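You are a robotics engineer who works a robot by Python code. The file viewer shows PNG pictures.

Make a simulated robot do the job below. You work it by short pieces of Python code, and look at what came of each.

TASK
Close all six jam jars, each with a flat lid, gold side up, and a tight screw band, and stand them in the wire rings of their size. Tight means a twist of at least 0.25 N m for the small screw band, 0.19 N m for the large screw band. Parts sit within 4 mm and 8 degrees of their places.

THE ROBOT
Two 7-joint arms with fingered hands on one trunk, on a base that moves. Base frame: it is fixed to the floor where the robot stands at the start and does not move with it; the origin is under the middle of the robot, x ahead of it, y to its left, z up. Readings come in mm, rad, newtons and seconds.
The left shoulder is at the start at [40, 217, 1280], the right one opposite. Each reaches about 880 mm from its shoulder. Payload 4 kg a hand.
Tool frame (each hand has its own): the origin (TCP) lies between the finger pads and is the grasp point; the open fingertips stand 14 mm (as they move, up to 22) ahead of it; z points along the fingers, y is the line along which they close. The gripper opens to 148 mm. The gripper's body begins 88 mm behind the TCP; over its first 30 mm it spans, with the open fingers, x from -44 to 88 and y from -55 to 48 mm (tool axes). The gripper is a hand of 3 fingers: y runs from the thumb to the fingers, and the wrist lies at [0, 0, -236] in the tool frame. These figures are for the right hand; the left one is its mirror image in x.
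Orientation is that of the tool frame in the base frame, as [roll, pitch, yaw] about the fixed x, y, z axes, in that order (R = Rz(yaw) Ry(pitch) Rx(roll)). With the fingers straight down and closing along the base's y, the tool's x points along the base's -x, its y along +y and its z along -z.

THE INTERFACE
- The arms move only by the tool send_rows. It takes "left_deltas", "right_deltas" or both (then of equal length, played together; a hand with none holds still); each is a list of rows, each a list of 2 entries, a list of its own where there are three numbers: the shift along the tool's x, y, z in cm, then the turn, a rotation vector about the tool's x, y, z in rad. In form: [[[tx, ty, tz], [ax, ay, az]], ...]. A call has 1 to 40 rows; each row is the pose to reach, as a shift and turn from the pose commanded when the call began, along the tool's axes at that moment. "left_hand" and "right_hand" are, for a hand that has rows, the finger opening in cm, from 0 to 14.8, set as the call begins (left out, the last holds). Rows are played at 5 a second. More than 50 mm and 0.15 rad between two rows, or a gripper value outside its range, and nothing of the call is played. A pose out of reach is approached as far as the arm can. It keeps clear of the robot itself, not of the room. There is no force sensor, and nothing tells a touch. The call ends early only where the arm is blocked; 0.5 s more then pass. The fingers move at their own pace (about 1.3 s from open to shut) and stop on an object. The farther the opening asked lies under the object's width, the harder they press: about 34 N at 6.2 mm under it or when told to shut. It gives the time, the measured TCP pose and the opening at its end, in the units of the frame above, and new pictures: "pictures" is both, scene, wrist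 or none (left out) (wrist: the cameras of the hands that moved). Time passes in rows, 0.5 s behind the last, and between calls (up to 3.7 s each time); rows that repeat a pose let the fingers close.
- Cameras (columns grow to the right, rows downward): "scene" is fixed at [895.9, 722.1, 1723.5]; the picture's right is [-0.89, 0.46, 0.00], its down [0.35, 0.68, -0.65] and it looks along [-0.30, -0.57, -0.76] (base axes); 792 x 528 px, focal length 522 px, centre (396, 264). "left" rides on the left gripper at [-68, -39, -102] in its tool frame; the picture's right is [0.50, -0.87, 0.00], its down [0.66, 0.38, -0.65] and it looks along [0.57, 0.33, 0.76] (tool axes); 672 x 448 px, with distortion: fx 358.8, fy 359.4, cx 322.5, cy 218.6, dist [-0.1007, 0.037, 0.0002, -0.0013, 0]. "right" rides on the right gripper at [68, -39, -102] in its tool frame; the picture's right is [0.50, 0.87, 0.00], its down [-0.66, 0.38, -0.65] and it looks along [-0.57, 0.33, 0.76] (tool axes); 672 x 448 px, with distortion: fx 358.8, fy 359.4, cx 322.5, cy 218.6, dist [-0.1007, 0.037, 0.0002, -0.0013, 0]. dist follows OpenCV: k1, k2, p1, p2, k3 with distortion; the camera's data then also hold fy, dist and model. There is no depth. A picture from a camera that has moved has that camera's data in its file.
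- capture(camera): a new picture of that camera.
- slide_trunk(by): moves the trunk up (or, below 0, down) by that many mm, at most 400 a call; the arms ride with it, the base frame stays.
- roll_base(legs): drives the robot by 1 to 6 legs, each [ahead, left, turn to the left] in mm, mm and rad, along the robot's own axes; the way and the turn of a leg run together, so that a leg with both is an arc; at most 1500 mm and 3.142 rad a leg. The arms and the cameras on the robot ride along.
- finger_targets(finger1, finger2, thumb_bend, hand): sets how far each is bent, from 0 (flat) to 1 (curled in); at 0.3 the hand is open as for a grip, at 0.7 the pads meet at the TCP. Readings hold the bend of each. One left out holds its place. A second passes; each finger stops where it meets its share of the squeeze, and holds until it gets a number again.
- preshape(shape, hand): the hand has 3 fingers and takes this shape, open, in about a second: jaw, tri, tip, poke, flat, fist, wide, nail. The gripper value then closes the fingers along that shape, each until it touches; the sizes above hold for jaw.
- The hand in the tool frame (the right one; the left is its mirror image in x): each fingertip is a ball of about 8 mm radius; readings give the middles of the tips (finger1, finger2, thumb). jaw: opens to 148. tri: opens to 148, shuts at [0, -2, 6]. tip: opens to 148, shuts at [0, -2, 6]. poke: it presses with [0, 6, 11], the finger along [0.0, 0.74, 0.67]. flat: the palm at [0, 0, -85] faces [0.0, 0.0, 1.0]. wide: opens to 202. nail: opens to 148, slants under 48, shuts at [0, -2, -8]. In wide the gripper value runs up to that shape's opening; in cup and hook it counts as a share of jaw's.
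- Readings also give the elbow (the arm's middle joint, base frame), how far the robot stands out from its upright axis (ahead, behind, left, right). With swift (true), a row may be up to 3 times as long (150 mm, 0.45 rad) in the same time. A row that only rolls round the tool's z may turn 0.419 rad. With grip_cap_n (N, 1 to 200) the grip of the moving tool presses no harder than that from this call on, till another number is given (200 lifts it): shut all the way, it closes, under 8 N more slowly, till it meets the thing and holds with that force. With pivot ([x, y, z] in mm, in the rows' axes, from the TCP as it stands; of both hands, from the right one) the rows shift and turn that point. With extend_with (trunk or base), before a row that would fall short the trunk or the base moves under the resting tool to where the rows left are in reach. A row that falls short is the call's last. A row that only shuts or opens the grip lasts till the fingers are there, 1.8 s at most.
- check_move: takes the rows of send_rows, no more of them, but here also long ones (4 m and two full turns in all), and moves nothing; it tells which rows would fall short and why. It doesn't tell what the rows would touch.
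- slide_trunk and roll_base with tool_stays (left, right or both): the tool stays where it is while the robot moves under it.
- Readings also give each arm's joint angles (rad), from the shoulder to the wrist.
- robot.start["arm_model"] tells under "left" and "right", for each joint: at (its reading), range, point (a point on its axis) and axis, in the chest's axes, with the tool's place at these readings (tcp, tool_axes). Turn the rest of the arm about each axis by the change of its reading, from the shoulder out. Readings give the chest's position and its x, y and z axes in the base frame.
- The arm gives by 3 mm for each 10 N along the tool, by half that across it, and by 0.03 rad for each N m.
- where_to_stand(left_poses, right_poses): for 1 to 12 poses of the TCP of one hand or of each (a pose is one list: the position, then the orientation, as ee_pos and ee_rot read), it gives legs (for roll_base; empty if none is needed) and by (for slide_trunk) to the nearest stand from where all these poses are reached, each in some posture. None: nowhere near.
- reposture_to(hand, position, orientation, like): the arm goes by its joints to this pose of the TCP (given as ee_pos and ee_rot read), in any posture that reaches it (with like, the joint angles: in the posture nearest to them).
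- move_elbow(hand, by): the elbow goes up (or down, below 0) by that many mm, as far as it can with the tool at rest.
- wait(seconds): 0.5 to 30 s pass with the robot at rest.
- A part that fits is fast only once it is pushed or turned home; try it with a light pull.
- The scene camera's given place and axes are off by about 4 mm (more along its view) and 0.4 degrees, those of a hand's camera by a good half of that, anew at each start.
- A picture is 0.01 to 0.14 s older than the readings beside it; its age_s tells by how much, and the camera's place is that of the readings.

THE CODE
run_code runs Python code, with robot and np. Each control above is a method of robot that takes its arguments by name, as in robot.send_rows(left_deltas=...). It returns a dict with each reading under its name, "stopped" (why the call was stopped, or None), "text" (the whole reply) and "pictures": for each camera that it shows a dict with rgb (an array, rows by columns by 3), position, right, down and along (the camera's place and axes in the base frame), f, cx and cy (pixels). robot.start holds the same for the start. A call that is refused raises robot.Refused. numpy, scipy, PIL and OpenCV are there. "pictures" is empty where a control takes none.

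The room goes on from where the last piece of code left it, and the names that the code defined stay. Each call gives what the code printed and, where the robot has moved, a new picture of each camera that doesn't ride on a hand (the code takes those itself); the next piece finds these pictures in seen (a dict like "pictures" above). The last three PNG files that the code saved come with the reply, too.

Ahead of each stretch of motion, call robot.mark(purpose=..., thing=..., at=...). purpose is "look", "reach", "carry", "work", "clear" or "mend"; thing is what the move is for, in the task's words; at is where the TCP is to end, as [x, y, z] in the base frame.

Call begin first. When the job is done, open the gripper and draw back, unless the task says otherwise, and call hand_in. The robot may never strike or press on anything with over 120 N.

Request:
begin()

```text
The code runs in /workdir/runs/start0.
time: 0.0
left_ee_pos: [388.8, 231.6, 1194.1]
left_ee_rot: [-3.141, 0.001, 3.141]
left_opening: 147.8
left_shape: jaw
left_bend: [0.3, 0.3, 0.3]
left_fingertips: [[-71.4, 40.7, 6.6], [71.1, 40.9, 5.5], [-0.7, -82.1, 6.5]]
left_joint angles: [2.019, 0.894, -1.614, 2.117, -1.878, 2.077, -1.033]
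left_elbow: [267.5, 480.3, 1389.1]
right_ee_pos: [362.1, -123.9, 1145.5]
right_ee_rot: [3.139, -0.002, 3.14]
right_opening: 147.9
right_shape: jaw
right_bend: [0.3, 0.3, 0.3]
right_fingertips: [[70.5, 41.3, 5.8], [-71.6, 41.6, 6.2], [0.8, -81.8, 6.7]]
right_joint angles: [1.665, 0.593, -1.295, 2.231, -2.096, 2.224, 2.459]
right_elbow: [357.9, -396.5, 1317.6]
trunk travel left (down, up): [-450.0, 56.0]
robot x, y, heading: [-1.0, 0.5, 0.0]
stands out: [483.0, 276.0, 548.0, 466.0]
chest position: [5.7, 1.5, 1279.8]
chest axes: [[1.0, 0.0, -0.0041], [0.0, 1.0, -0.0005], [0.0041, 0.0005, 1.0]]
at 0 s; pictures: scene
```

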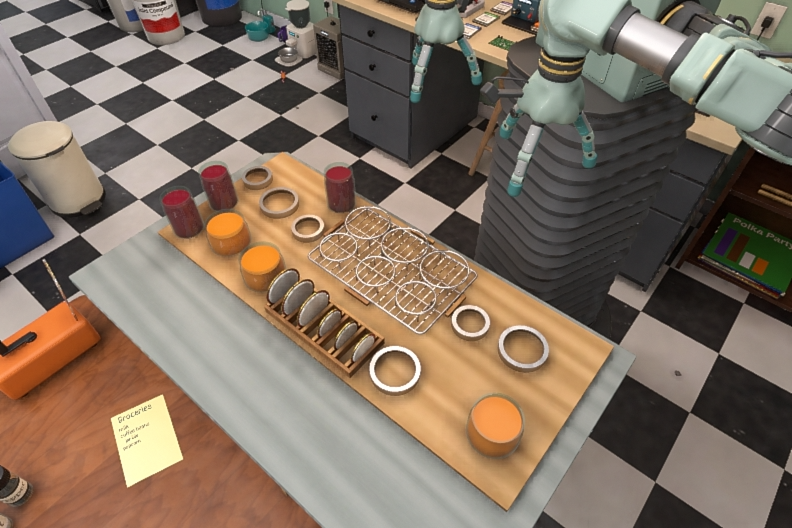

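```python
import numpy as np, cv2
from PIL import Image
print(robot.start.keys())
for k,v in robot.start.items():
    if k not in('pictures','text'): print(k,v)
def save(p,name,scale=1,crop=None):
    im=p['rgb'] if isinstance(p,dict) else p
    if crop: im=im[crop[1]:crop[3],crop[0]:crop[2]]
    im=Image.fromarray(np.asarray(im).astype(np.uint8))
    im=im.resize((int(im.width*scale),int(im.height*scale)),Image.BICUBIC)
    im.save(name)
S=robot.capture(camera='scene')['pictures']['scene']
L=robot.capture(camera='left')['pictures']['left']
R=robot.capture(camera='right')['pictures']['right']
print({k:v for k,v in S.items() if k!='rgb'})
print({k:v for k,v in L.items() if k!='rgb'})
print({k:v for k,v in R.items() if k!='rgb'})
save(S,'s.png',3,(140,130,580,470));save(L,'l.png',2);save(R,'r.png',2)
```

```text
dict_keys(['stopped', 'text', 'time', 'left_ee_pos', 'left_ee_rot', 'left_opening', 'left_shape', 'left_bend', 'left_fingertips', 'left_joint angles', 'left_elbow', 'right_ee_pos', 'right_ee_rot', 'right_opening', 'right_shape', 'right_bend', 'right_fingertips', 'right_joint angles', 'right_elbow', 'trunk travel left (down, up)', 'robot x, y, heading', 'stands out', 'chest position', 'chest axes', 'pictures', 'arm_model'])
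stopped None
time 0.0
left_ee_pos [388.8, 231.6, 1194.1]
left_ee_rot [-3.141, 0.001, 3.141]
left_opening 147.8
left_shape jaw
left_bend [0.3, 0.3, 0.3]
left_fingertips [[-71.4, 40.7, 6.6], [71.1, 40.9, 5.5], [-0.7, -82.1, 6.5]]
left_joint angles [2.019, 0.894, -1.614, 2.117, -1.878, 2.077, -1.033]
left_elbow [267.5, 480.3, 1389.1]
right_ee_pos [362.1, -123.9, 1145.5]
right_ee_rot [3.139, -0.002, 3.14]
right_opening 147.9
right_shape jaw
right_bend [0.3, 0.3, 0.3]
right_fingertips [[70.5, 41.3, 5.8], [-71.6, 41.6, 6.2], [0.8, -81.8, 6.7]]
right_joint angles [1.665, 0.593, -1.295, 2.231, -2.096, 2.224, 2.459]
right_elbow [357.9, -396.5, 1317.6]
trunk travel left (down, up) [-450.0, 56.0]
robot x, y, heading [-1.0, 0.5, 0.0]
stands out [483.0, 276.0, 548.0, 466.0]
chest position [5.7, 1.5, 1279.8]
chest axes [[1.0, 0.0, -0.0041], [0.0, 1.0, -0.0005], [0.0041, 0.0005, 1.0]]
arm_model {'left': {'at': [2.01882, 0.89396, -1.61356, 2.11778, -1.87832, 2.07677, -1.03393], 'range': [[-1.15192, 2.96706], [-0.40143, 2.56563], [-2.56563, 2.56563], [0.03491, 2.51327], [-2.86234, 2.86234], [-2.86234, 2.86234], [-3.00197, 3.00197]], 'point': [[34.7, 145.8, 1.0], [34.7, 215.9, 1.1], [96.4, 301.3, 31.1], [262.1, 481.8, 110.2], [316.4, 408.4, 132.2], [377.0, 230.9, 153.9], [377.5, 230.9, 98.9]], 'axis': [[0.0, -1.0, -0.0005], [-0.4369, -0.0005, 0.8995], [-0.5634, -0.7794, -0.274], [0.4064, 0.0273, -0.9133], [-0.3213, 0.94, -0.1149], [0.4386, 0.7437, 0.5044], [-0.008, -0.0009, 1.0]], 'slides': [False, False, False, False, False, False, False], 'tcp': [378.9, 231.1, -81.8], 'tool_axes': [[-1.0, -0.0003, -0.008], [-0.0003, 1.0, 0.0009], [0.008, 0.0009, -1.0]]}, 'right': {'at': [1.66539, 0.59271, -1.29451, 2.23088, -2.09597, 2.22303, 2.45899], 'range': [[-1.15192, 2.96706], [-0.40143, 2.56563],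 [-2.56563, 2.56563], [0.03491, 2.51327], [-2.86234, 2.86234], [-2.86234, 2.86234], [-3.00197, 3.00197]], 'point': [[34.7, -147.1, 0.9], [34.7, -217.2, 0.9], [125.1, -278.4, 9.8], [351.4, -397.3, 40.4], [371.1, -309.4, 66.7], [351.2, -125.6, 105.7], [351.6, -125.5, 50.7]], 'axis': [[0.0, -1.0, -0.0005], [0.0986, 0.0005, -0.9951], [0.8254, -0.5586, 0.0815], [-0.2465, -0.2267, 0.9423], [-0.1049, 0.9728, 0.2066], [-0.6673, 0.5491, -0.5032], [0.0064, 0.0024, -1.0]], 'slides': [False, False, False, False, False, False, False], 'tcp': [352.8, -125.0, -130.0], 'tool_axes': [[-1.0, 0.0025, -0.0064], [0.0025, 1.0, 0.0024], [0.0064, 0.0024, -1.0]]}}
{'position': array([ 895.9,  722.1, 1723.5]), 'right': array([-0.8885,  0.459 ,  0.    ]), 'down': array([ 0.3505,  0.6784, -0.6457]), 'along': array([-0.2963, -0.5737, -0.7636]), 'f': 522.2, 'cx': 396.0, 'cy': 264.0, 'age_s': 0.077}
{'position': array([ 457.2,  192.9, 1294.6]), 'right': array([-4.982e-01, -8.671e-01, -4.000e-04]), 'down': array([-0.6562,  0.3768,  0.6538]), 'along': array([-0.5667,  0.326 , -0.7567]), 'f': 358.8, 'cx': 322.5, 'cy': 218.6, 'fy': 359.4, 'dist': array([-0.1007,  0.037 ,  0.0002, -0.0013,  0.    ]), 'model': 'radial', 'age_s': 0.02}
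{'position': array([ 293.7, -162.6, 1248.3]), 'right': array([-0.4988,  0.8667,  0.0016]), 'down': array([0.6576, 0.3773, 0.652 ]), 'along': array([ 0.5644,  0.3263, -0.7583]), 'f': 358.8, 'cx': 322.5, 'cy': 218.6, 'fy': 359.4, 'dist': array([-0.1007,  0.037 ,  0.0002, -0.0013,  0.    ]), 'model': 'radial', 'age_s': 0.04}
at 0 s; pictures: s.png, l.png, r.png
```

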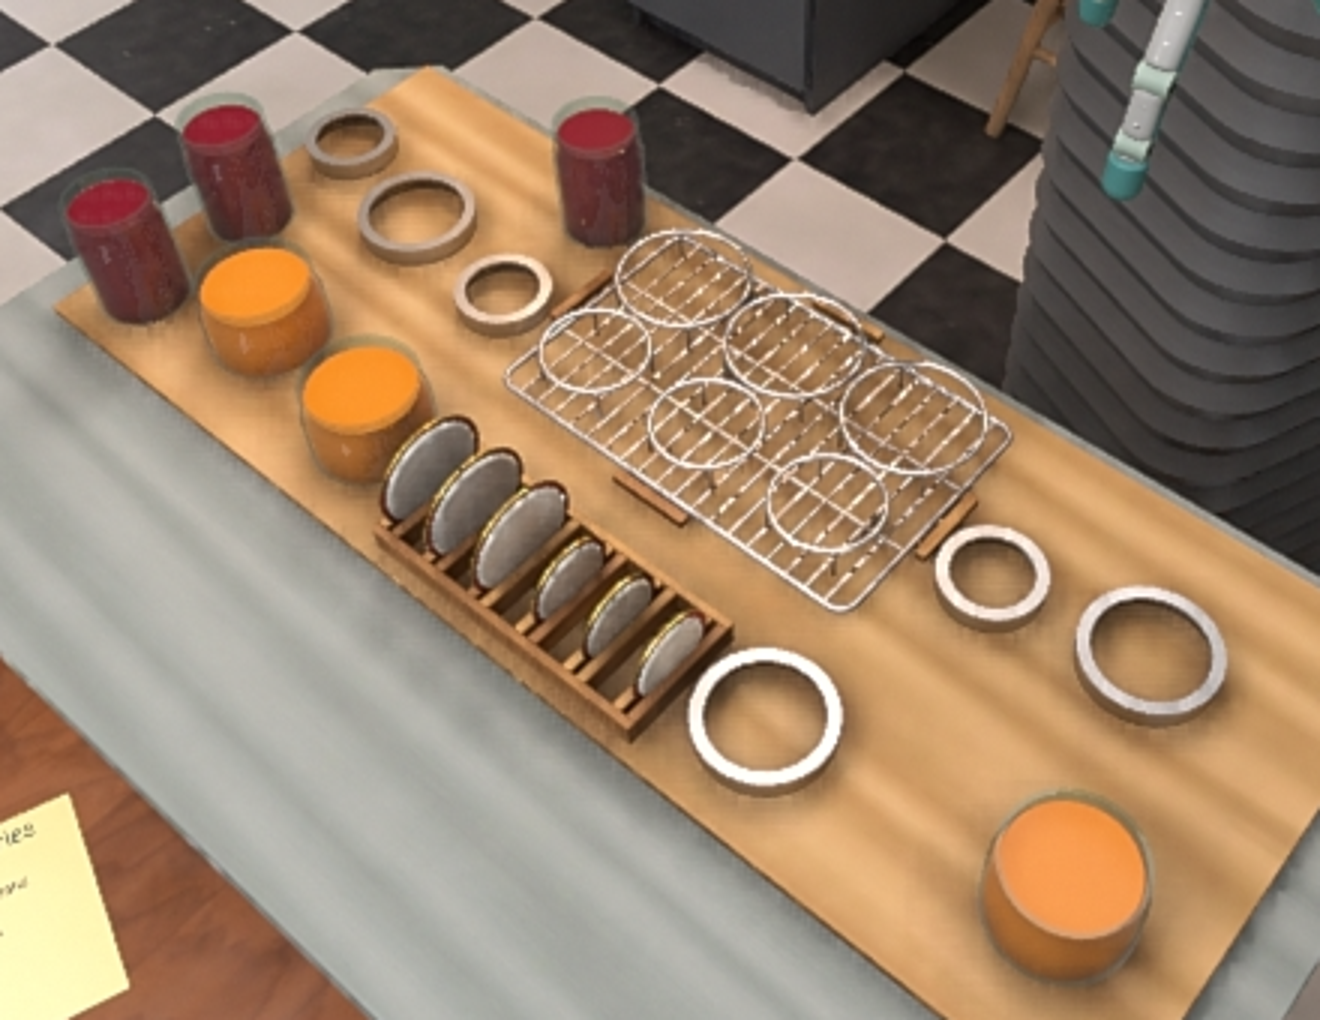

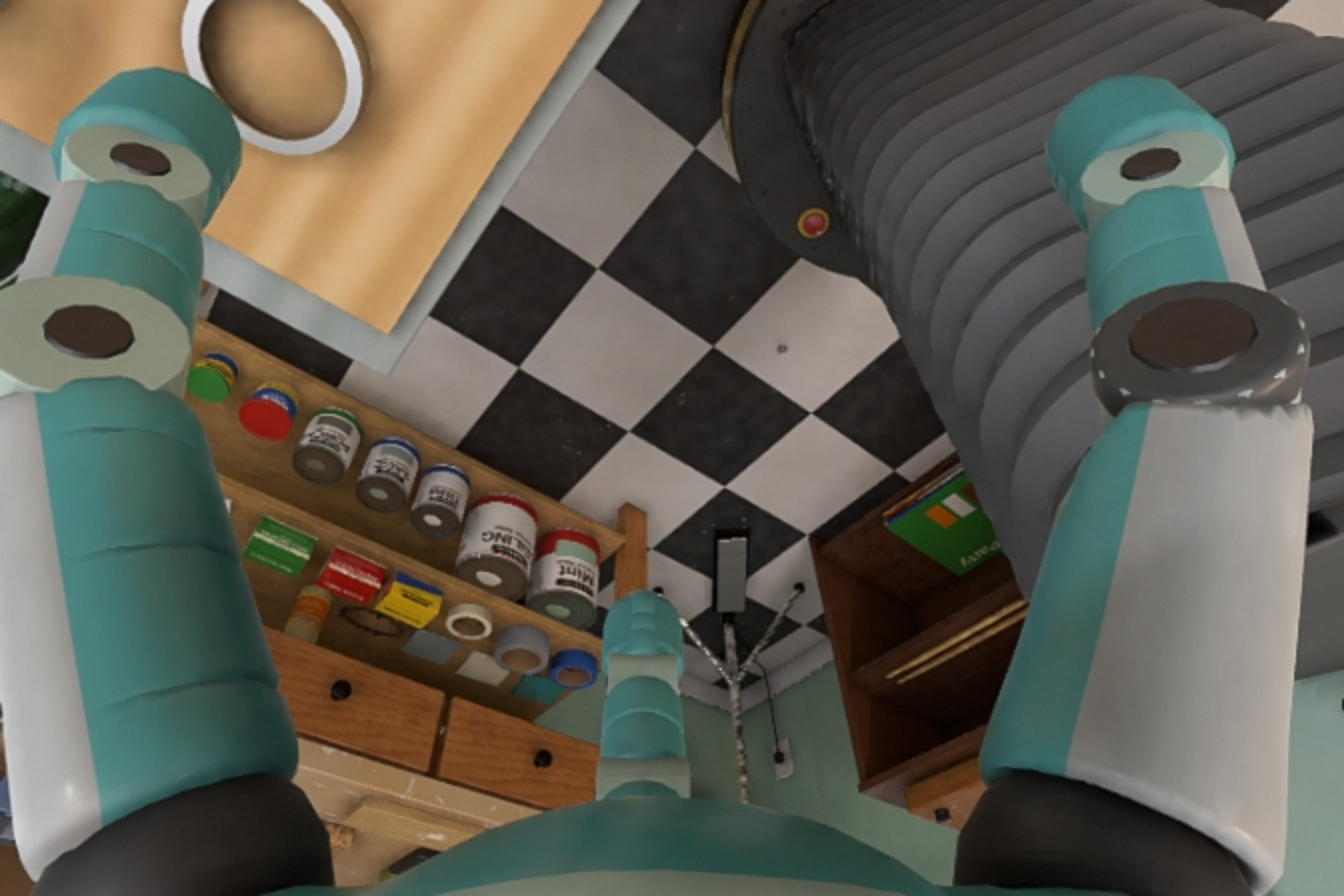

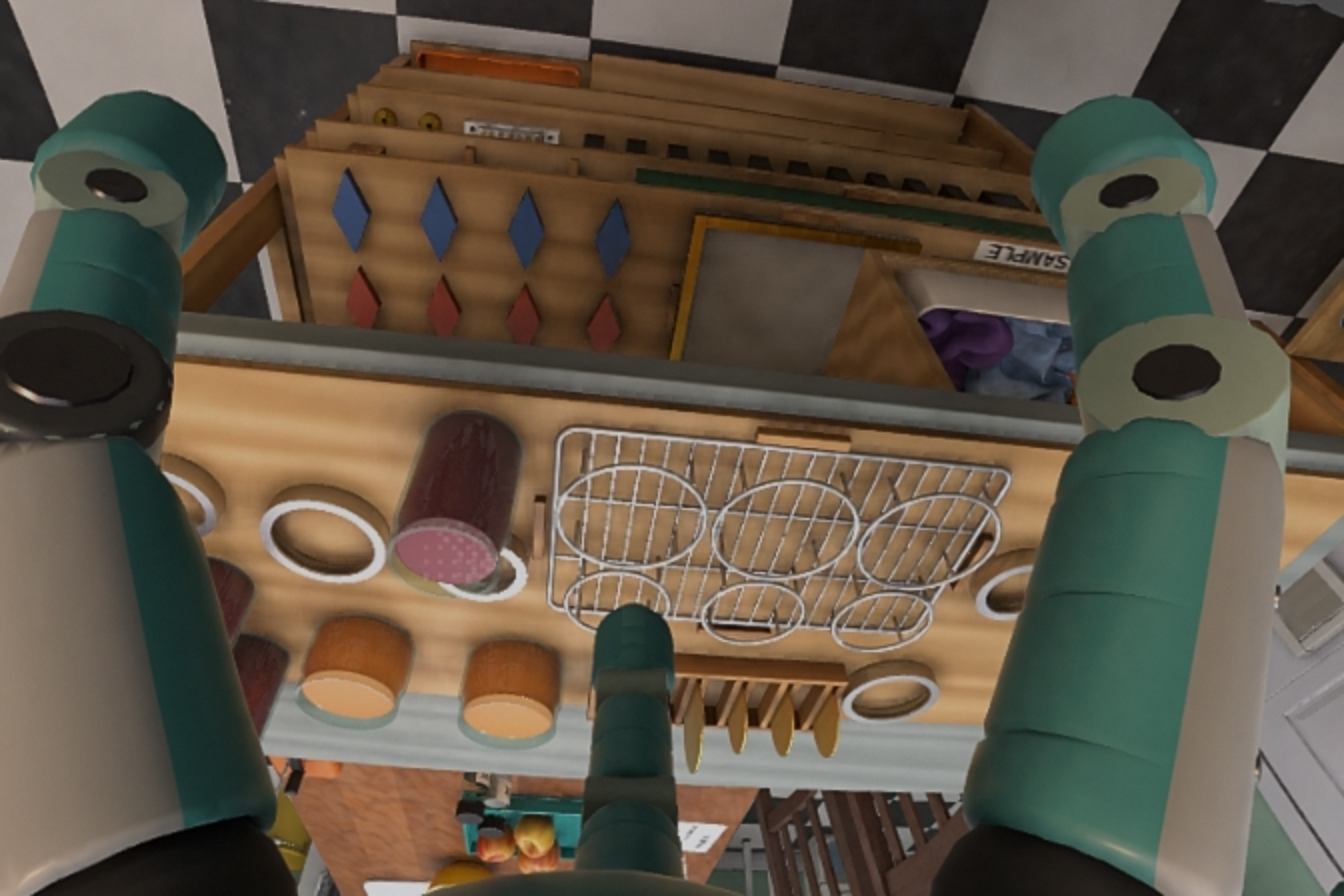

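```python
from scipy.spatial.transform import Rotation as Rot
from scipy.optimize import least_squares
from PIL import ImageDraw
def ray(c,u,v):
    if 'dist' in c:
        K=np.array([[c['f'],0,c['cx']],[0,c['fy'],c['cy']],[0,0,1.]])
        xy=cv2.undistortPointsIter(np.array([[[u,v]]],float),K,np.array(c['dist']),None,None,(3,50,1e-9))[0,0]
    else: xy=[(u-c['cx'])/c['f'],(v-c['cy'])/c['f']]
    d=xy[0]*np.array(c['right'])+xy[1]*np.array(c['down'])+np.array(c['along'])
    return np.array(c['position'],float),d/np.linalg.norm(d)
def proj(c,P):
    P=np.atleast_2d(np.array(P,float))-c['position']
    z=P@c['along']; x=P@c['right']/z; y=P@c['down']/z
    if 'dist' in c:
        k1,k2,p1,p2,k3=c['dist']; r2=x*x+y*y; s=1+k1*r2+k2*r2**2+k3*r2**3
        x,y=x*s+2*p1*x*y+p2*(r2+2*x*x), y*s+p1*(r2+2*y*y)+2*p2*x*y
    return np.c_[c['cx']+c['f']*x,c['cy']+c.get('fy',c['f'])*y]
def onz(c,u,v,z):
    o,d=ray(c,u,v); return o+d*(z-o[2])/d[2]
def tri(obs):
    A=np.zeros((3,3));b=np.zeros(3)
    for c,u,v in obs:
        o,d=ray(c,u,v);M=np.eye(3)-np.outer(d,d);A+=M;b+=M@o
    P=np.linalg.solve(A,b)
    return P,[np.round(proj(c,P)[0]-[u,v],1) for c,u,v in obs]
def zoom(c,name,crop,scale,pts=None,curves=None,grid=10,gain=1):
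    im=np.clip(c['rgb'][crop[1]:crop[3],crop[0]:crop[2]].astype(float)*gain,0,255).astype(np.uint8)
    im=Image.fromarray(im).resize((int(im.shape[1]*scale),int(im.shape[0]*scale)),Image.BICUBIC)
    d=ImageDraw.Draw(im)
    T=lambda p:((p[0]-crop[0]+.5)*scale,(p[1]-crop[1]+.5)*scale)
    if grid:
        for u in range((crop[0]//grid+1)*grid,crop[2],grid):
            x=T((u,0))[0]; d.line([(x,0),(x,8)],fill=(0,255,0)); d.text((x-8,9),str(u),fill=(0,255,0))
        for v in range((crop[1]//grid+1)*grid,crop[3],grid):
            y=T((0,v))[1]; d.line([(0,y),(8,y)],fill=(0,255,0)); d.text((10,y-5),str(v),fill=(0,255,0))
    for cv_ in curves or []:
        for p in proj(c,cv_):
            x,y=T(p); d.ellipse([x-1,y-1,x+1,y+1],fill=(0,255,255))
    for p in pts or []:
        x,y=T(proj(c,p)[0]); d.line([(x-5,y),(x+5,y)],fill=(255,0,255)); d.line([(x,y-5),(x,y+5)],fill=(255,0,255))
    im.save(name)
def circ(x,y,z,r,n=72):
    a=np.linspace(0,2*np.pi,n,endpoint=False); return np.c_[x+r*np.cos(a),y+r*np.sin(a),np.full(n,z)]
S0,L0,R0=S,L,R
zoom(S,'a.png',(150,140,370,310),6)
zoom(S,'b.png',(250,250,470,410),6)
zoom(R,'c.png',(70,190,350,390),5,gain=1.3)
```

```text
at 0 s; pictures: a.png, b.png, c.png
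```

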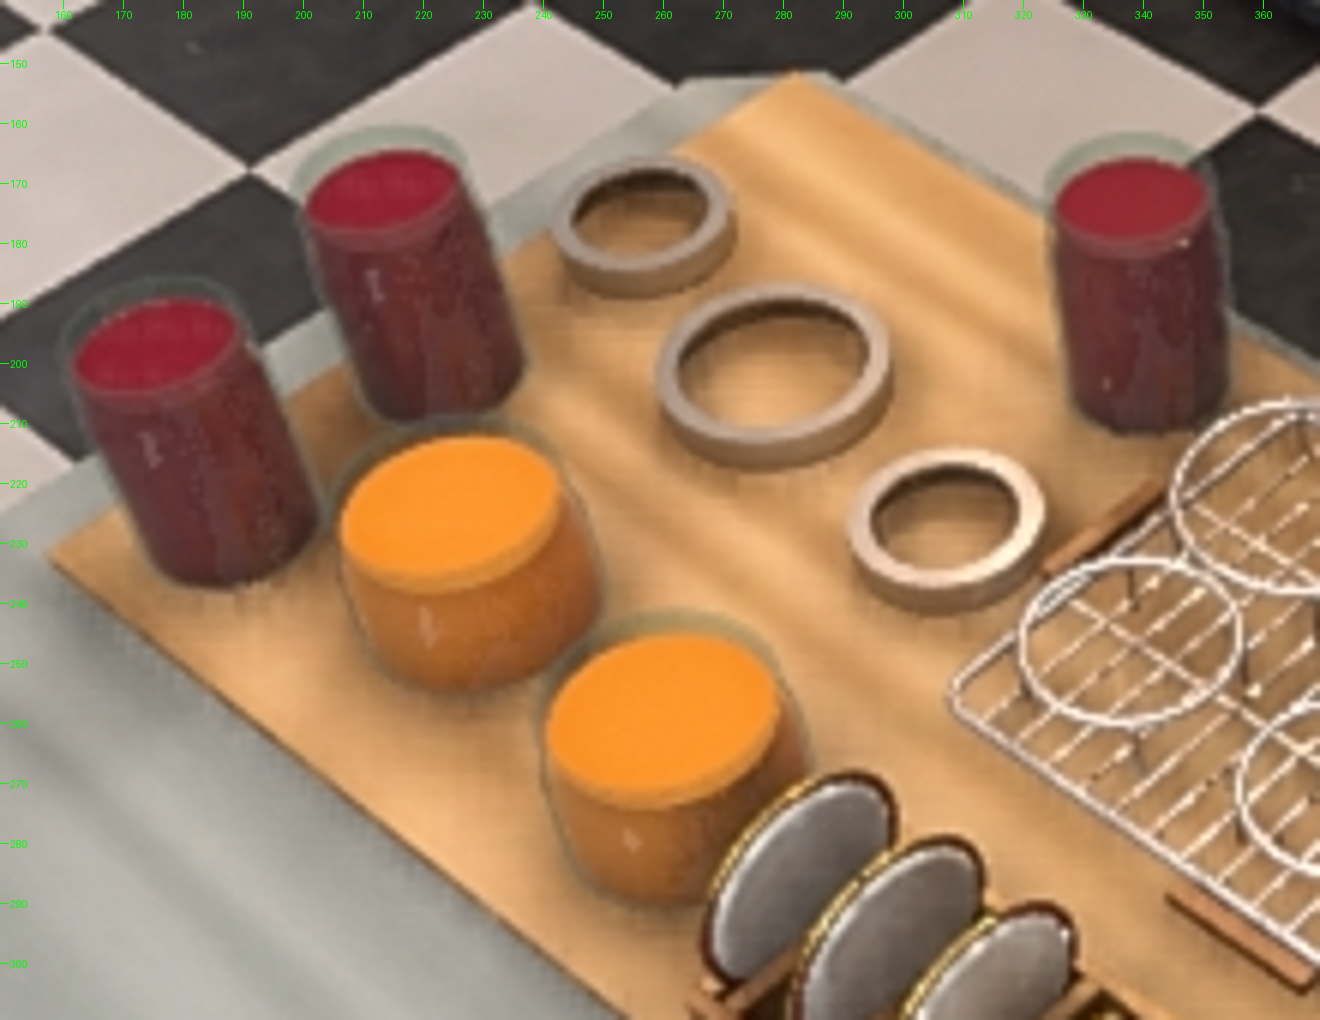

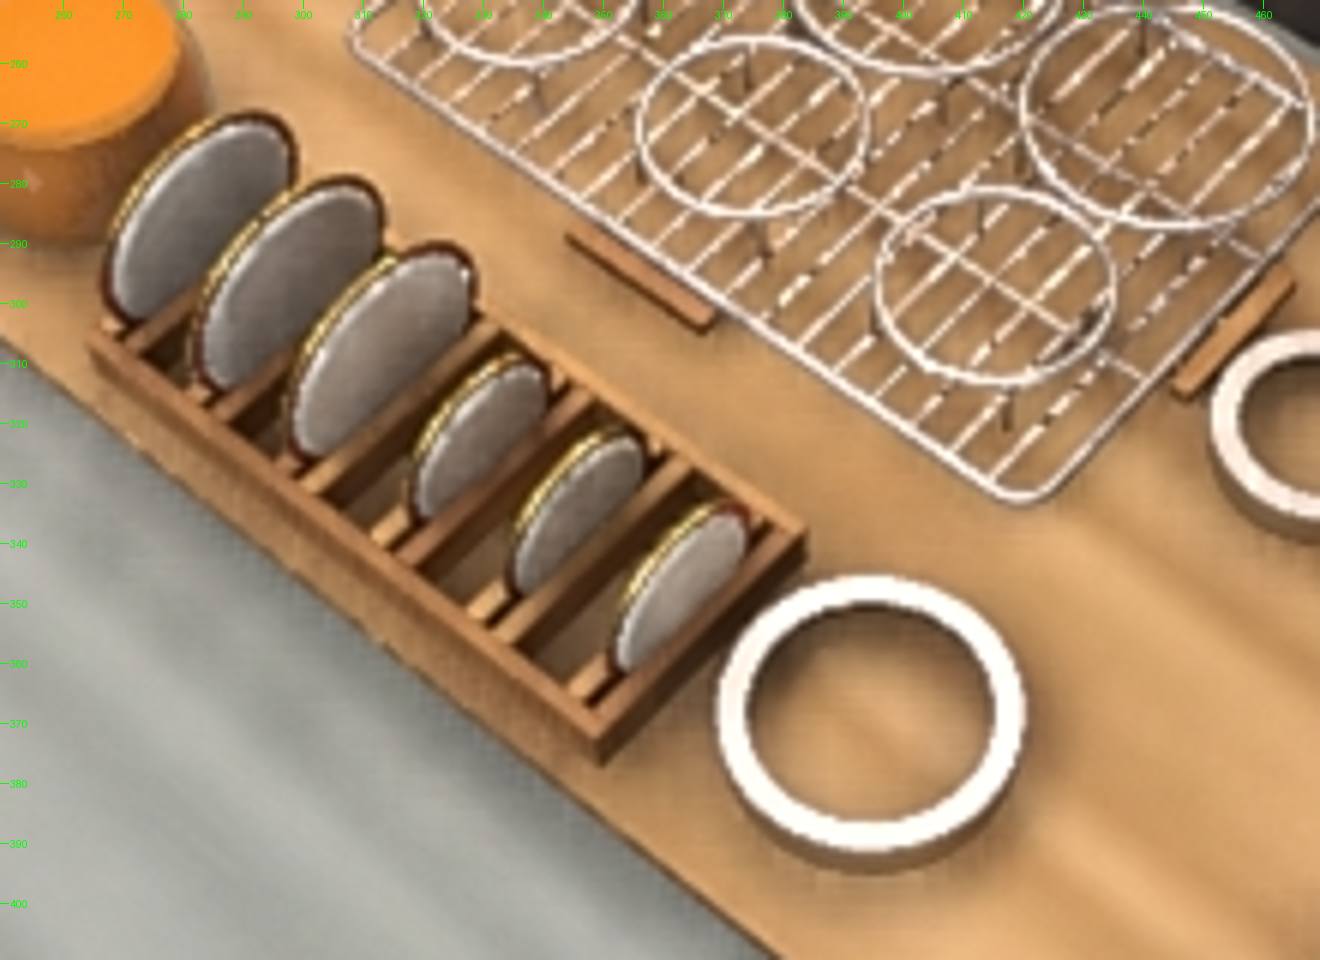

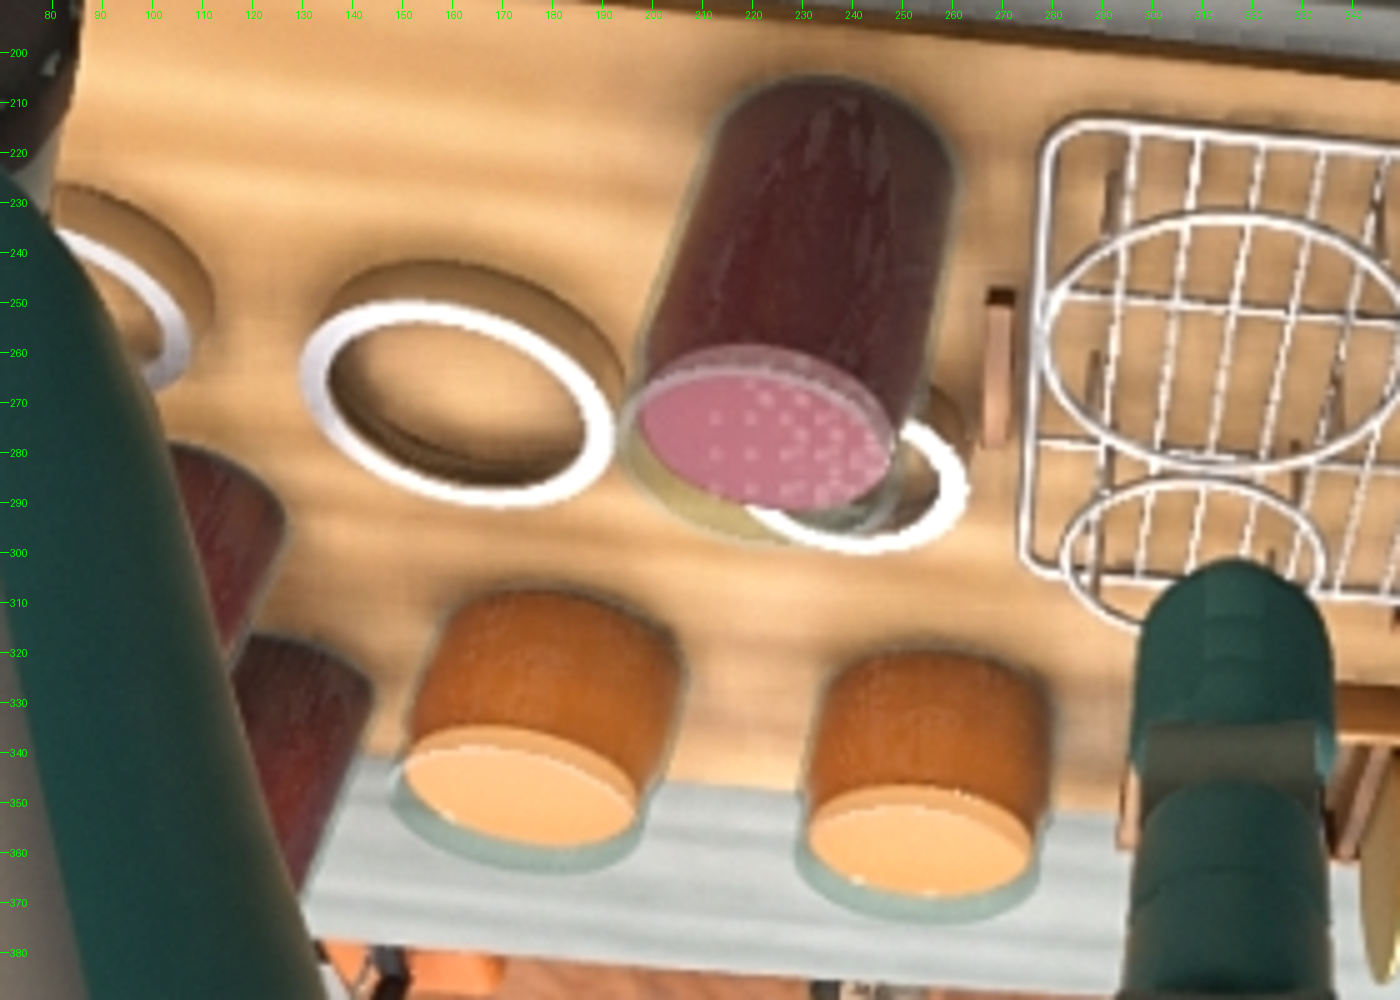

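```python
def zp(x,y,crop,s): return (x/s+crop[0]-.5,y/s+crop[1]-.5)
s3=lambda x,y: zp(x,y,(140,130),3); r2=lambda x,y: zp(x,y,(0,0),2)
for n,a,b in [('bandL1',(278.3,199.8),(161.1,270.1)),('ringL1',s3(683,277),r2(632,517)),('ringL2',s3(795,344),r2(786,530)),('ringL3',s3(914,417),r2(929,541)),
   ('ringS2',s3(707,422),r2(753,613)),('ringS3',s3(827,502),r2(882,621)),('bandL2',s3(765,716),r2(892,700)),
   ('jamS1',zp(1132,200,(150,140),6),zp(765,440,(70,190),5)),('jamL1',zp(450,506,(150,140),6),zp(520,793,(70,190),5)),('jamL2',zp(663,712,(150,140),6),zp(920,848,(70,190),5))]:
    print(n,*tri([(S,*a),(R,*b)]))
print('bandL3',*tri([(S,*s3(1151,650)),(L,*r2(272,62))]))
print('corner',*tri([(S,613,346),(L,*r2(389,333))]))
```

```text
bandL1 [ 732.67043703 -170.50734521  920.60672369] [array([-0.1, -0. ]), array([ 0.1, -0.1])]
ringL1 [589.86758107  -2.53382079 934.29942176] [array([0.3, 0.1]), array([-0.4,  0.2])]
ringL2 [549.96949585  90.5885289  934.90735915] [array([0.1, 0. ]), array([-0.1, -0. ])]
ringL3 [511.17973821 182.94402527 934.53240159] [array([-0.1, -0. ]), array([ 0.2, -0.1])]
ringS2 [633.77599367 124.94998621 935.29531882] [array([-0.2, -0.1]), array([ 0.3, -0.2])]
ringS3 [595.29611612 217.64474706 934.92669514] [array([-0.2, -0. ]), array([ 0.3, -0.1])]
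bandL2 [695.35308069 327.02741817 922.33260766] [array([-0.3, -0.1]), array([ 0.3, -0.1])]
jamS1 [ 606.95895091 -106.697915    997.55244042] [array([-0.1, -0. ]), array([ 0.1, -0.1])]
jamL1 [ 862.29685895 -108.78490926  959.84848362] [array([-0.1, -0. ]), array([ 0.1, -0.1])]
jamL2 [826.53479885  14.65137503 960.18089684] [array([-0.1, -0. ]), array([ 0.1, -0.1])]
bandL3 [476.05240063 392.19473748 923.40195374] [array([-2. ,  0.1]), array([0.6, 3.8])]
corner [323.03352712 460.60755313 906.68353453] [array([-1.7,  0.6]), array([0.5, 2.4])]
at 0 s; pictures: none, as the robot has not moved
```

```python
zoom(R,'a.png',(280,300,480,400),7,gain=1.5)
zoom(S,'b.png',(255,260,395,385),9)
zoom(S,'c.png',(430,290,620,470),6)
```

```text
at 0 s; pictures: a.png, b.png, c.png
```

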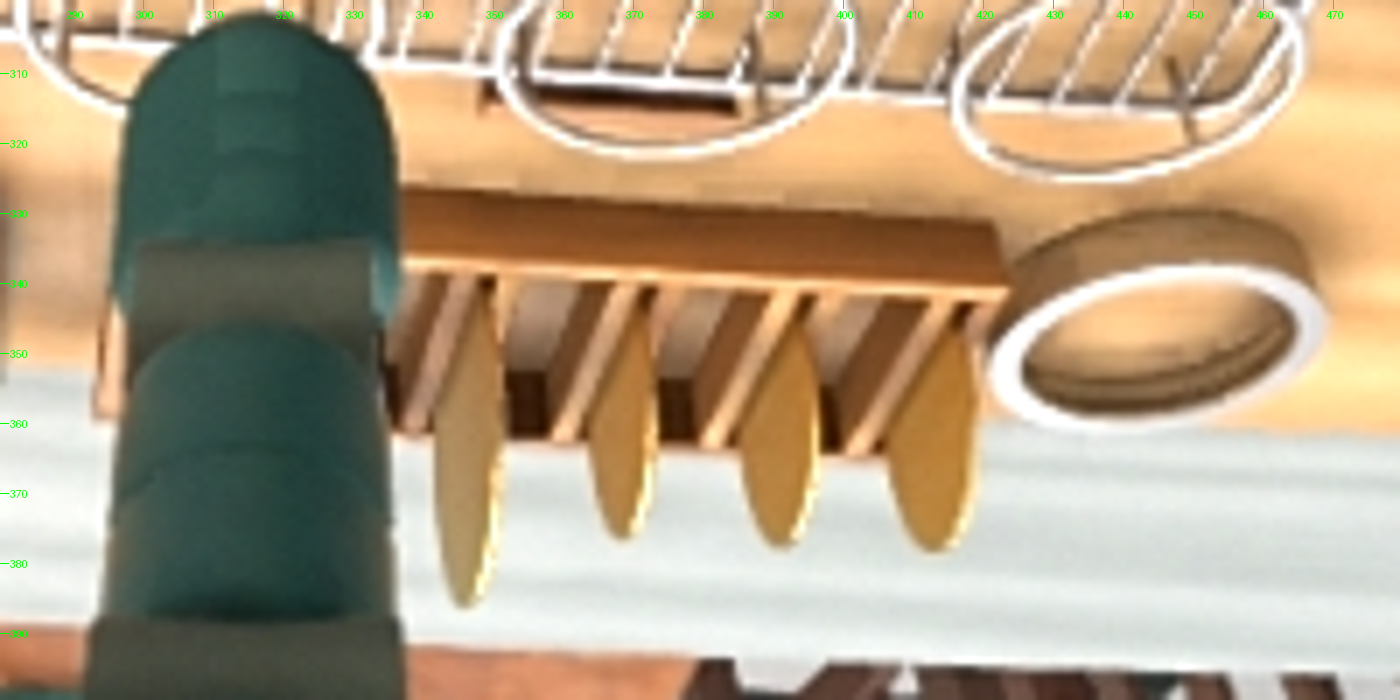

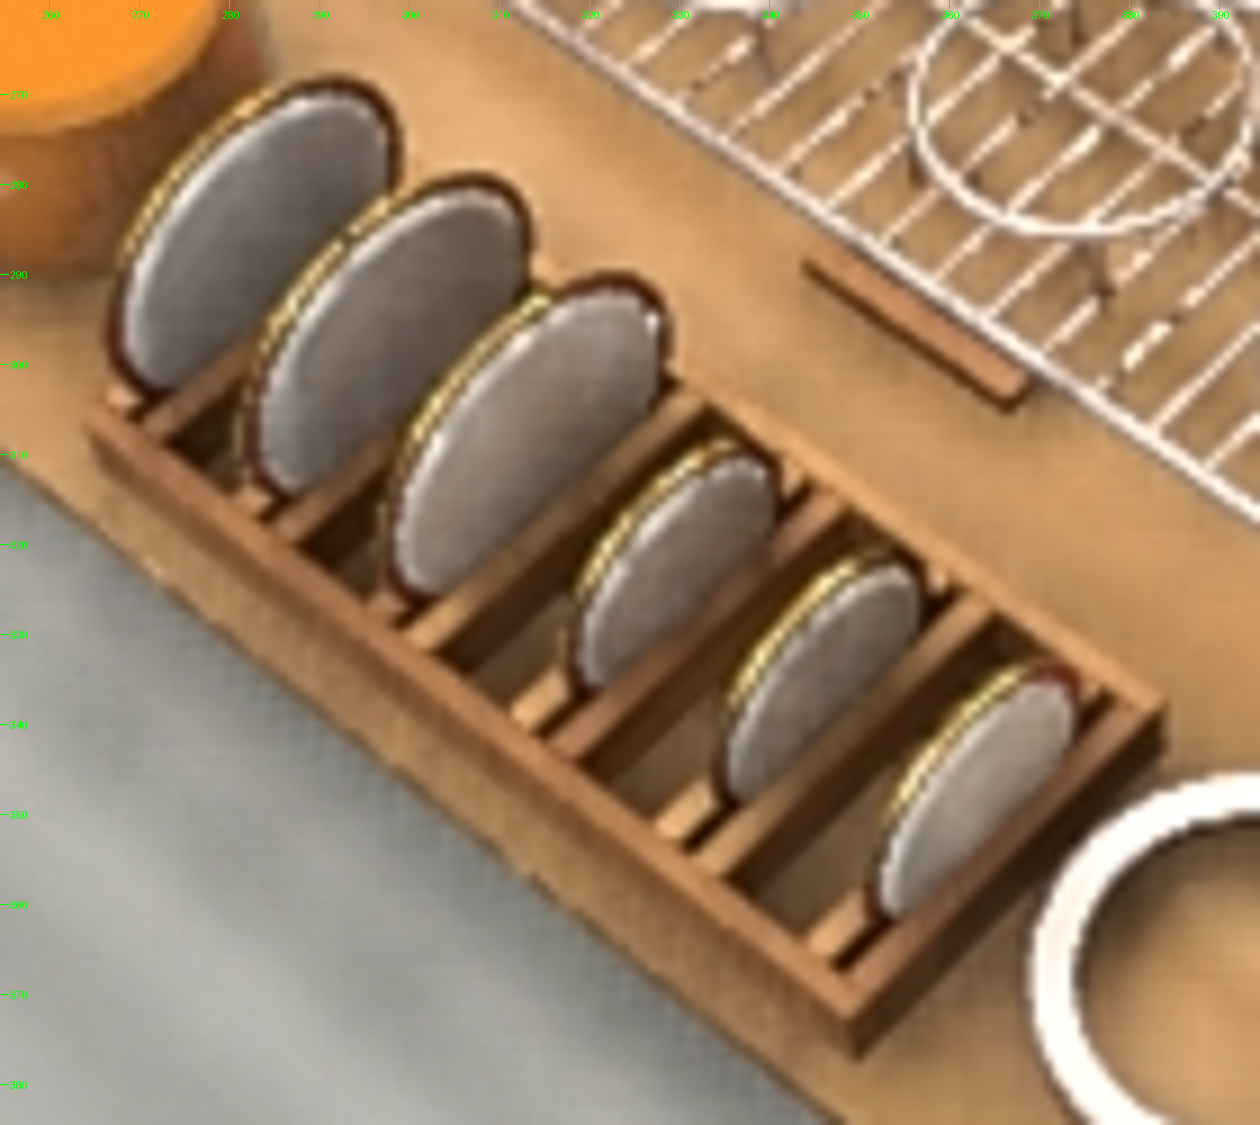

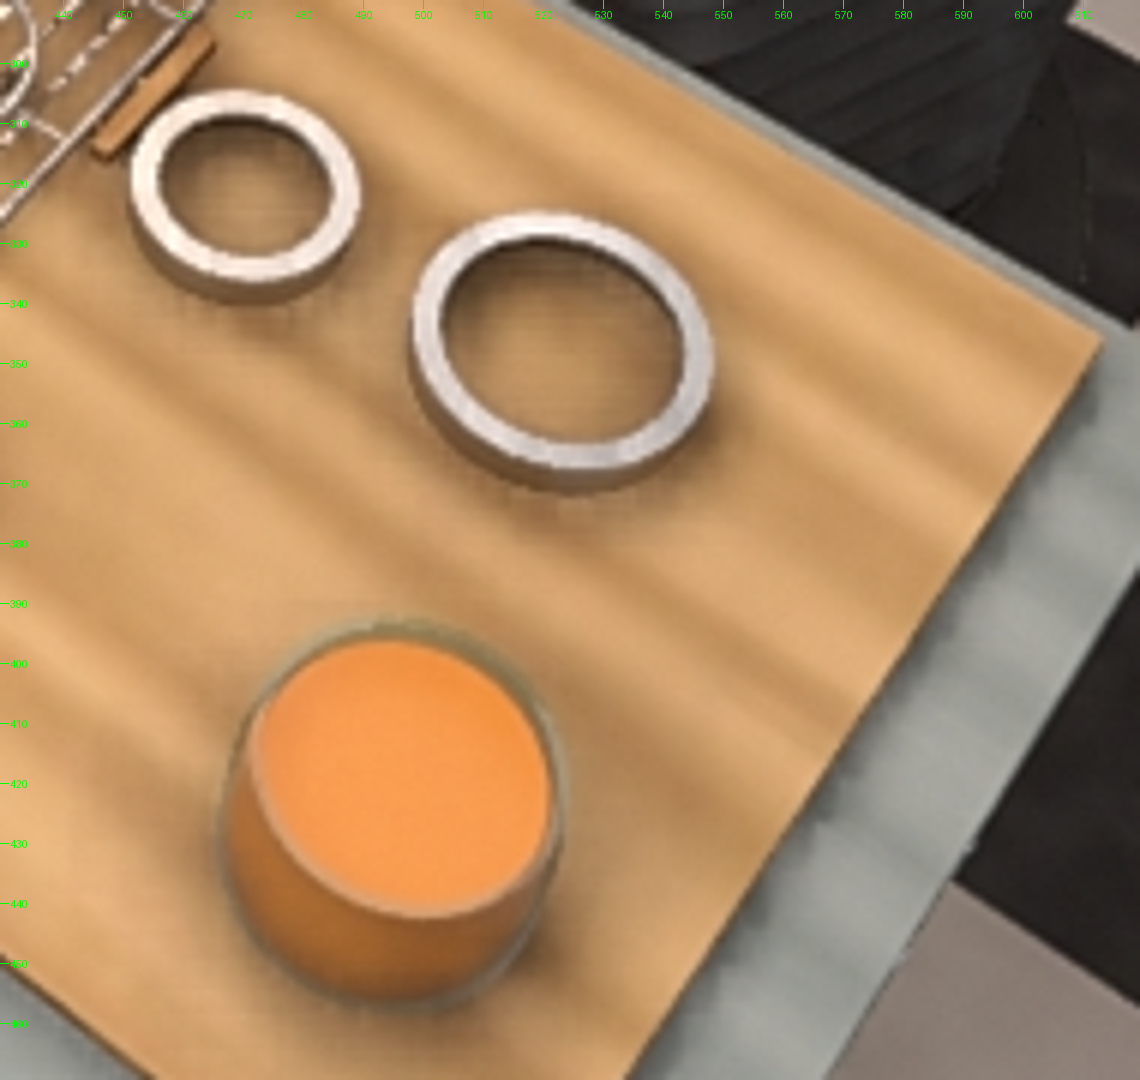

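```python
def pixdist(c,pts,curve):
    Q=proj(c,curve); pts=np.array(pts,float)
    A=Q; B=np.roll(Q,-1,0); out=[]
    cen=Q.mean(0)
    for p in pts:
        t=np.clip(((p-A)*(B-A)).sum(1)/(((B-A)**2).sum(1)+1e-12),0,1)
        D=A+t[:,None]*(B-A); dd=np.linalg.norm(D-p,axis=1); i=dd.argmin()
        e=B[i]-A[i]; n=np.array([e[1],-e[0]]); n/=np.linalg.norm(n)+1e-12
        if n@(D[i]-cen)<0:n=-n
        out.append(n@(p-D[i]))
    return np.array(out)
def fitc(obs,x0,z=None,r=None):
    free=[0,1]+([2] if z is None else [])+([3] if r is None else [])
    p0=np.array(x0,float)
    if z is not None:p0[2]=z
    if r is not None:p0[3]=r
    def f(q):
        p=p0.copy();p[free]=q
        return np.concatenate([pixdist(c,pts,circ(*p,n=180)) for c,pts in obs])
    s=least_squares(f,p0[free],diff_step=1e-5);p=p0.copy();p[free]=s.x
    return np.round(p,1),round(float(np.sqrt(np.mean(s.fun**2))),2)
Z=lambda pts,crop,s:[zp(x,y,crop,s) for x,y in pts]
A_=lambda p:Z(p,(150,140),6); C_=lambda p:Z(p,(70,190),5); B_=lambda p:Z(p,(250,250),6); D_=lambda p:Z(p,(430,290),6); E_=lambda p:Z(p,(280,300),7); F_=lambda p:Z(p,(255,260),9)
print('bandL1',fitc([(S,A_([(657,378),(785,281),(890,345),(762,443),(700,305),(850,415)])),(R,C_([(300,370),(420,299),(616,432),(500,507),(560,352),(370,465)]))],[732,-170,921,45]))
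print('bandL2',fitc([(S,B_([(716,710),(870,575),(1026,712),(870,851)])),(R,E_([(989,375),(1200,263),(1328,318),(1110,433)]))],[695,327,921,45]))
print('bandL3',fitc([(S,D_([(412,325),(548,211),(714,358),(580,469)]))],[476,392,921,45],z=921.5))
print('bandS1',fitc([(S,A_([(553,220),(655,156),(735,203),(632,270)]))],[732,-270,921,35],z=921.5))
print('bandS2',fitc([(S,A_([(849,526),(955,447),(1046,510),(940,587)]))],[700,-70,921,35],z=921.5))
print('bandS3',fitc([(S,D_([(131,178),(240,89),(361,192),(250,283)]))],[530,300,921,35],z=921.5))
# jar rims
print('S1',fitc([(S,A_([(1046,190),(1135,131),(1216,178),(1130,241)])),(R,C_([(616,430),(735,365),(895,470),(790,545),(680,515)]))],[607,-107,1008,31]))
print('S2',fitc([(S,A_([(292,185),(395,124),(468,165),(365,231)]))],[850,-250,1008,31],z=1008))
print('S3',fitc([(S,A_([(57,340),(165,272),(244,318),(135,394)]))],[930,-200,1008,31],z=1008))
print('L1',fitc([(S,A_([(329,510),(470,414),(563,470),(425,575)])),(R,C_([(389,790),(490,744),(643,820),(550,874)]))],[862,-108,970,40]))
print('L2',fitc([(S,A_([(535,715),(680,608),(785,680),(645,791)])),(R,C_([(794,848),(905,801),(1040,875),(935,923)]))],[826,14,970,40]))
print('L3',fitc([(S,D_([(247,750),(395,613),(571,785),(425,920)]))],[630,500,970,40],z=971))
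print('ringL1',fitc([(S,[s3(*p) for p in [(617,278),(683,230),(752,277),(683,326)]]),(R,C_([(1042,330),(1230,217),(1250,470)]))],[590,-2,935,45]))
print('ringS1',fitc([(S,A_([(1022,645),(1135,559),(1241,635),(1125,722)])),(R,C_([(1066,560),(1195,481),(1323,560)]))],[672,32,935,36]))
print('rack corner',tri([(S,*F_([(1165,706)])[0]),(R,*E_([(1008,290)])[0])]), tri([(S,*F_([(1166,748)])[0]),(R,*E_([(993,225)])[0])]))
for p in [(855,1020),(88,425)]: print(onz(S,*F_([p])[0],926))
for p in [(157.5,232),(282,151.5),(613,346),(508,510)]: print(onz(S,*p,906))
```

```text
bandL1 (array([ 732.5, -169.5,  922.7,   43.6]), 0.28)
bandL2 (array([695.3, 326.2, 923.1,  44. ]), 0.55)
bandL3 (array([470.9, 391.8, 921.5,  44.2]), 0.01)
bandS1 (array([ 749.2, -274.5,  921.5,   34.9]), 0.16)
bandS2 (array([703.7, -63.9, 921.5,  35. ]), 0.01)
bandS3 (array([524.9, 303. , 921.5,  35.4]), 0.15)
S1 (array([ 606.4, -107.6, 1003.6,   29.8]), 0.24)
S2 (array([ 842.1, -228.4, 1008. ,   30.1]), 0.2)
S3 (array([ 931.7, -183.5, 1008. ,   30.5]), 0.02)
L1 (array([ 861.6, -107.9,  966.6,   39.5]), 0.32)
L2 (array([825.7,  14.2, 966.7,  39.7]), 0.27)
L3 (array([605.9, 495.7, 971. ,  40.6]), 0.04)
ringL1 (array([590.3,  -1.5, 936.6,  47.6]), 0.26)
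ringS1 (array([673.1,  33.2, 936.1,  37.1]), 0.18)
rack corner (array([685.95983996, 265.95607355, 926.20626272]), [array([-0.7, -0.2]), array([ 0.7, -0.3])]) (array([685.42094463, 264.97052978, 908.60314612]), [array([-0.6, -0.1]), array([ 0.6, -0.3])])
[767.92179457 301.95248318 926.        ]
[853.40310901 102.81750797 926.        ]
[ 995.28141455 -209.29731749  906.        ]
[ 663.09156437 -351.39990864  906.        ]
[318.94111328 460.84285897 906.        ]
[649.56708844 602.91653829 906.        ]
at 0 s; pictures: none, as the robot has not moved
```

```python
TH=np.arctan2(995.3-649.6,602.9+209.3); print(TH, np.arctan2(663.1-318.9,460.8+351.4), np.arctan2(853.4-767.9,302-102.8), np.arctan2(302-266,767.9-686))
TH=0.402
U=np.array([np.cos(TH),np.sin(TH),0]);V=np.array([-np.sin(TH),np.cos(TH),0]);Zv=np.array([0,0,1.])
def uv(P): P=np.array(P,float); return np.round([P[:2]@U[:2],P[:2]@V[:2]]+list(P[2:]),1)
def W(u,v,z): return u*U+v*V+z*Zv
def vcirc(u,v,z,r,lean=0,yaw=0,n=120):
    a=np.linspace(0,2*np.pi,n,endpoint=False)
    e1=U*np.cos(yaw)+V*np.sin(yaw); nn=np.cross(Zv,e1); e2=Zv*np.cos(lean)+nn*np.sin(lean)
    return W(u,v,z)+r*np.outer(np.cos(a),e1)+r*np.outer(np.sin(a),e2)
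lidpts={
 1:[(S,F_([(108,335),(125,250),(200,143),(270,92),(335,75),(385,100),(402,150)]))],
 2:[(S,F_([(238,425),(255,345),(330,243),(400,192),(470,172),(515,195),(533,245)]))],
 3:[(S,F_([(383,530),(400,440),(470,342),(540,290),(610,270),(655,292),(673,345)])),(R,E_([(433,500),(440,570),(467,608),(495,560),(504,470)]))],
 4:[(S,F_([(568,645),(585,570),(640,490),(690,452),(735,440),(770,458),(783,495)])),(R,E_([(589,450),(597,505),(623,541),(648,505),(658,440)]))],
 5:[(S,F_([(716,760),(735,680),(790,602),(840,562),(880,552),(915,570),(928,610)])),(R,E_([(740,450),(748,510),(780,549),(810,510),(820,440)]))],
 6:[(S,F_([(869,885),(890,795),(945,718),(1000,676),(1040,664),(1072,680),(1083,715)])),(R,E_([(887,455),(897,515),(935,552),(968,510),(978,440)]))]}
for k,obs in lidpts.items():
    r=40.5 if k<=3 else 31.5
    def f(q): return np.concatenate([pixdist(c,p,vcirc(q[0],q[1],q[2],q[3],q[4])) for c,p in obs]+[[(q[3]-r)*.1,(q[2]-q[3]-910.5)*.3,q[4]*2]])
    s=least_squares(f,[780,-230+40*(k-1),910+r,r,0.01],diff_step=1e-5); print(k,np.round(s.x,2),np.sqrt(np.mean(s.fun**2)).round(2))
J={'S1':(606.4,-107.6),'S2':onz(S,*proj(S,[842.1,-228.4,1008])[0],1003.6)[:2],'S3':onz(S,*proj(S,[931.7,-183.5,1008])[0],1003.6)[:2],'L1':(861.6,-107.9),'L2':(825.7,14.2),'L3':onz(S,*proj(S,[605.9,495.7,971])[0],966.6)[:2]}
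Bd={'L1':(732.5,-169.5),'L2':(695.3,326.2),'L3':(471.4,392.2),'S1':(749.4,-273.3),'S2':(703.9,-62.9),'S3':(525.4,303.5)}
Rg={'L1':(590.3,-1.5),'L2':(550.3,91.2),'L3':(511.3,183.5),'S1':(673.1,33.2),'S2':(634,125.4),'S3':(595.3,218)}
for n,d in (('jar',J),('band',Bd),('ring',Rg)):
    for k,p in d.items(): print(n,k,np.round(p,1),uv(p))
for p in [(995.3,-209.3),(663.1,-351.4),(318.9,460.8),(649.6,602.9),(686,266),(767.9,302),(853.4,102.8)]: print(uv(p))
print('table edge',uv(onz(S,635,357,903)))
```

```text
0.4024075965272582 0.4008429843541798 0.40543694341806613 0.4141385504762118
1 [ 7.8080e+02 -2.3019e+02  9.5042e+02  3.9920e+01 -1.0000e-02] 0.05
2 [ 7.8210e+02 -1.8973e+02  9.5081e+02  4.0310e+01 -4.0000e-02] 0.15
3 [ 7.7896e+02 -1.5392e+02  9.4935e+02  4.0190e+01  4.0000e-02] 0.68
4 [ 7.7892e+02 -1.1413e+02  9.4025e+02  3.0660e+01  4.0000e-02] 0.58
5 [ 7.7997e+02 -7.3470e+01  9.3999e+02  3.0720e+01  2.0000e-02] 0.63
6 [ 7.8003e+02 -3.3080e+01  9.3900e+02  3.1030e+01 -1.0000e-02] 0.67
jar S1 [ 606.4 -107.6] [ 516.  -336.3]
jar S2 [ 841.9 -234.3] [ 683.1 -545. ]
jar S3 [ 932.  -189.1] [ 783.7 -538.7]
jar L1 [ 861.6 -107.9] [ 750.7 -436.4]
jar L2 [825.7  14.2] [ 765.4 -310. ]
jar L3 [604.2 494.4] [749.5 218.5]
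band L1 [ 732.5 -169.5] [ 607.8 -442.6]
band L2 [695.3 326.2] [767.5  28.2]
band L3 [471.4 392.2] [587.3 176.5]
band S1 [ 749.4 -273.3] [ 582.7 -544.7]
band S2 [703.9 -62.9] [ 623.2 -333.3]
band S3 [525.4 303.5] [602.3  73.7]
ring L1 [590.3  -1.5] [ 542.7 -232.3]
ring L2 [550.3  91.2] [ 542.1 -131.4]
ring L3 [511.3 183.5] [542.3 -31.2]
ring S1 [673.1  33.2] [ 632.4 -232.8]
ring S2 [634.  125.4] [ 632.5 -132.7]
ring S3 [595.3 218. ] [633.1 -32.3]
[ 834.1 -582. ]
[ 472.7 -582.8]
[473.8 299.3]
[833.7 300.7]
[735.4 -23.6]
[824.8 -22.5]
[ 825.6 -239.3]
table edge [467.8 339.4 903. ]
at 0 s; pictures: none, as the robot has not moved
```

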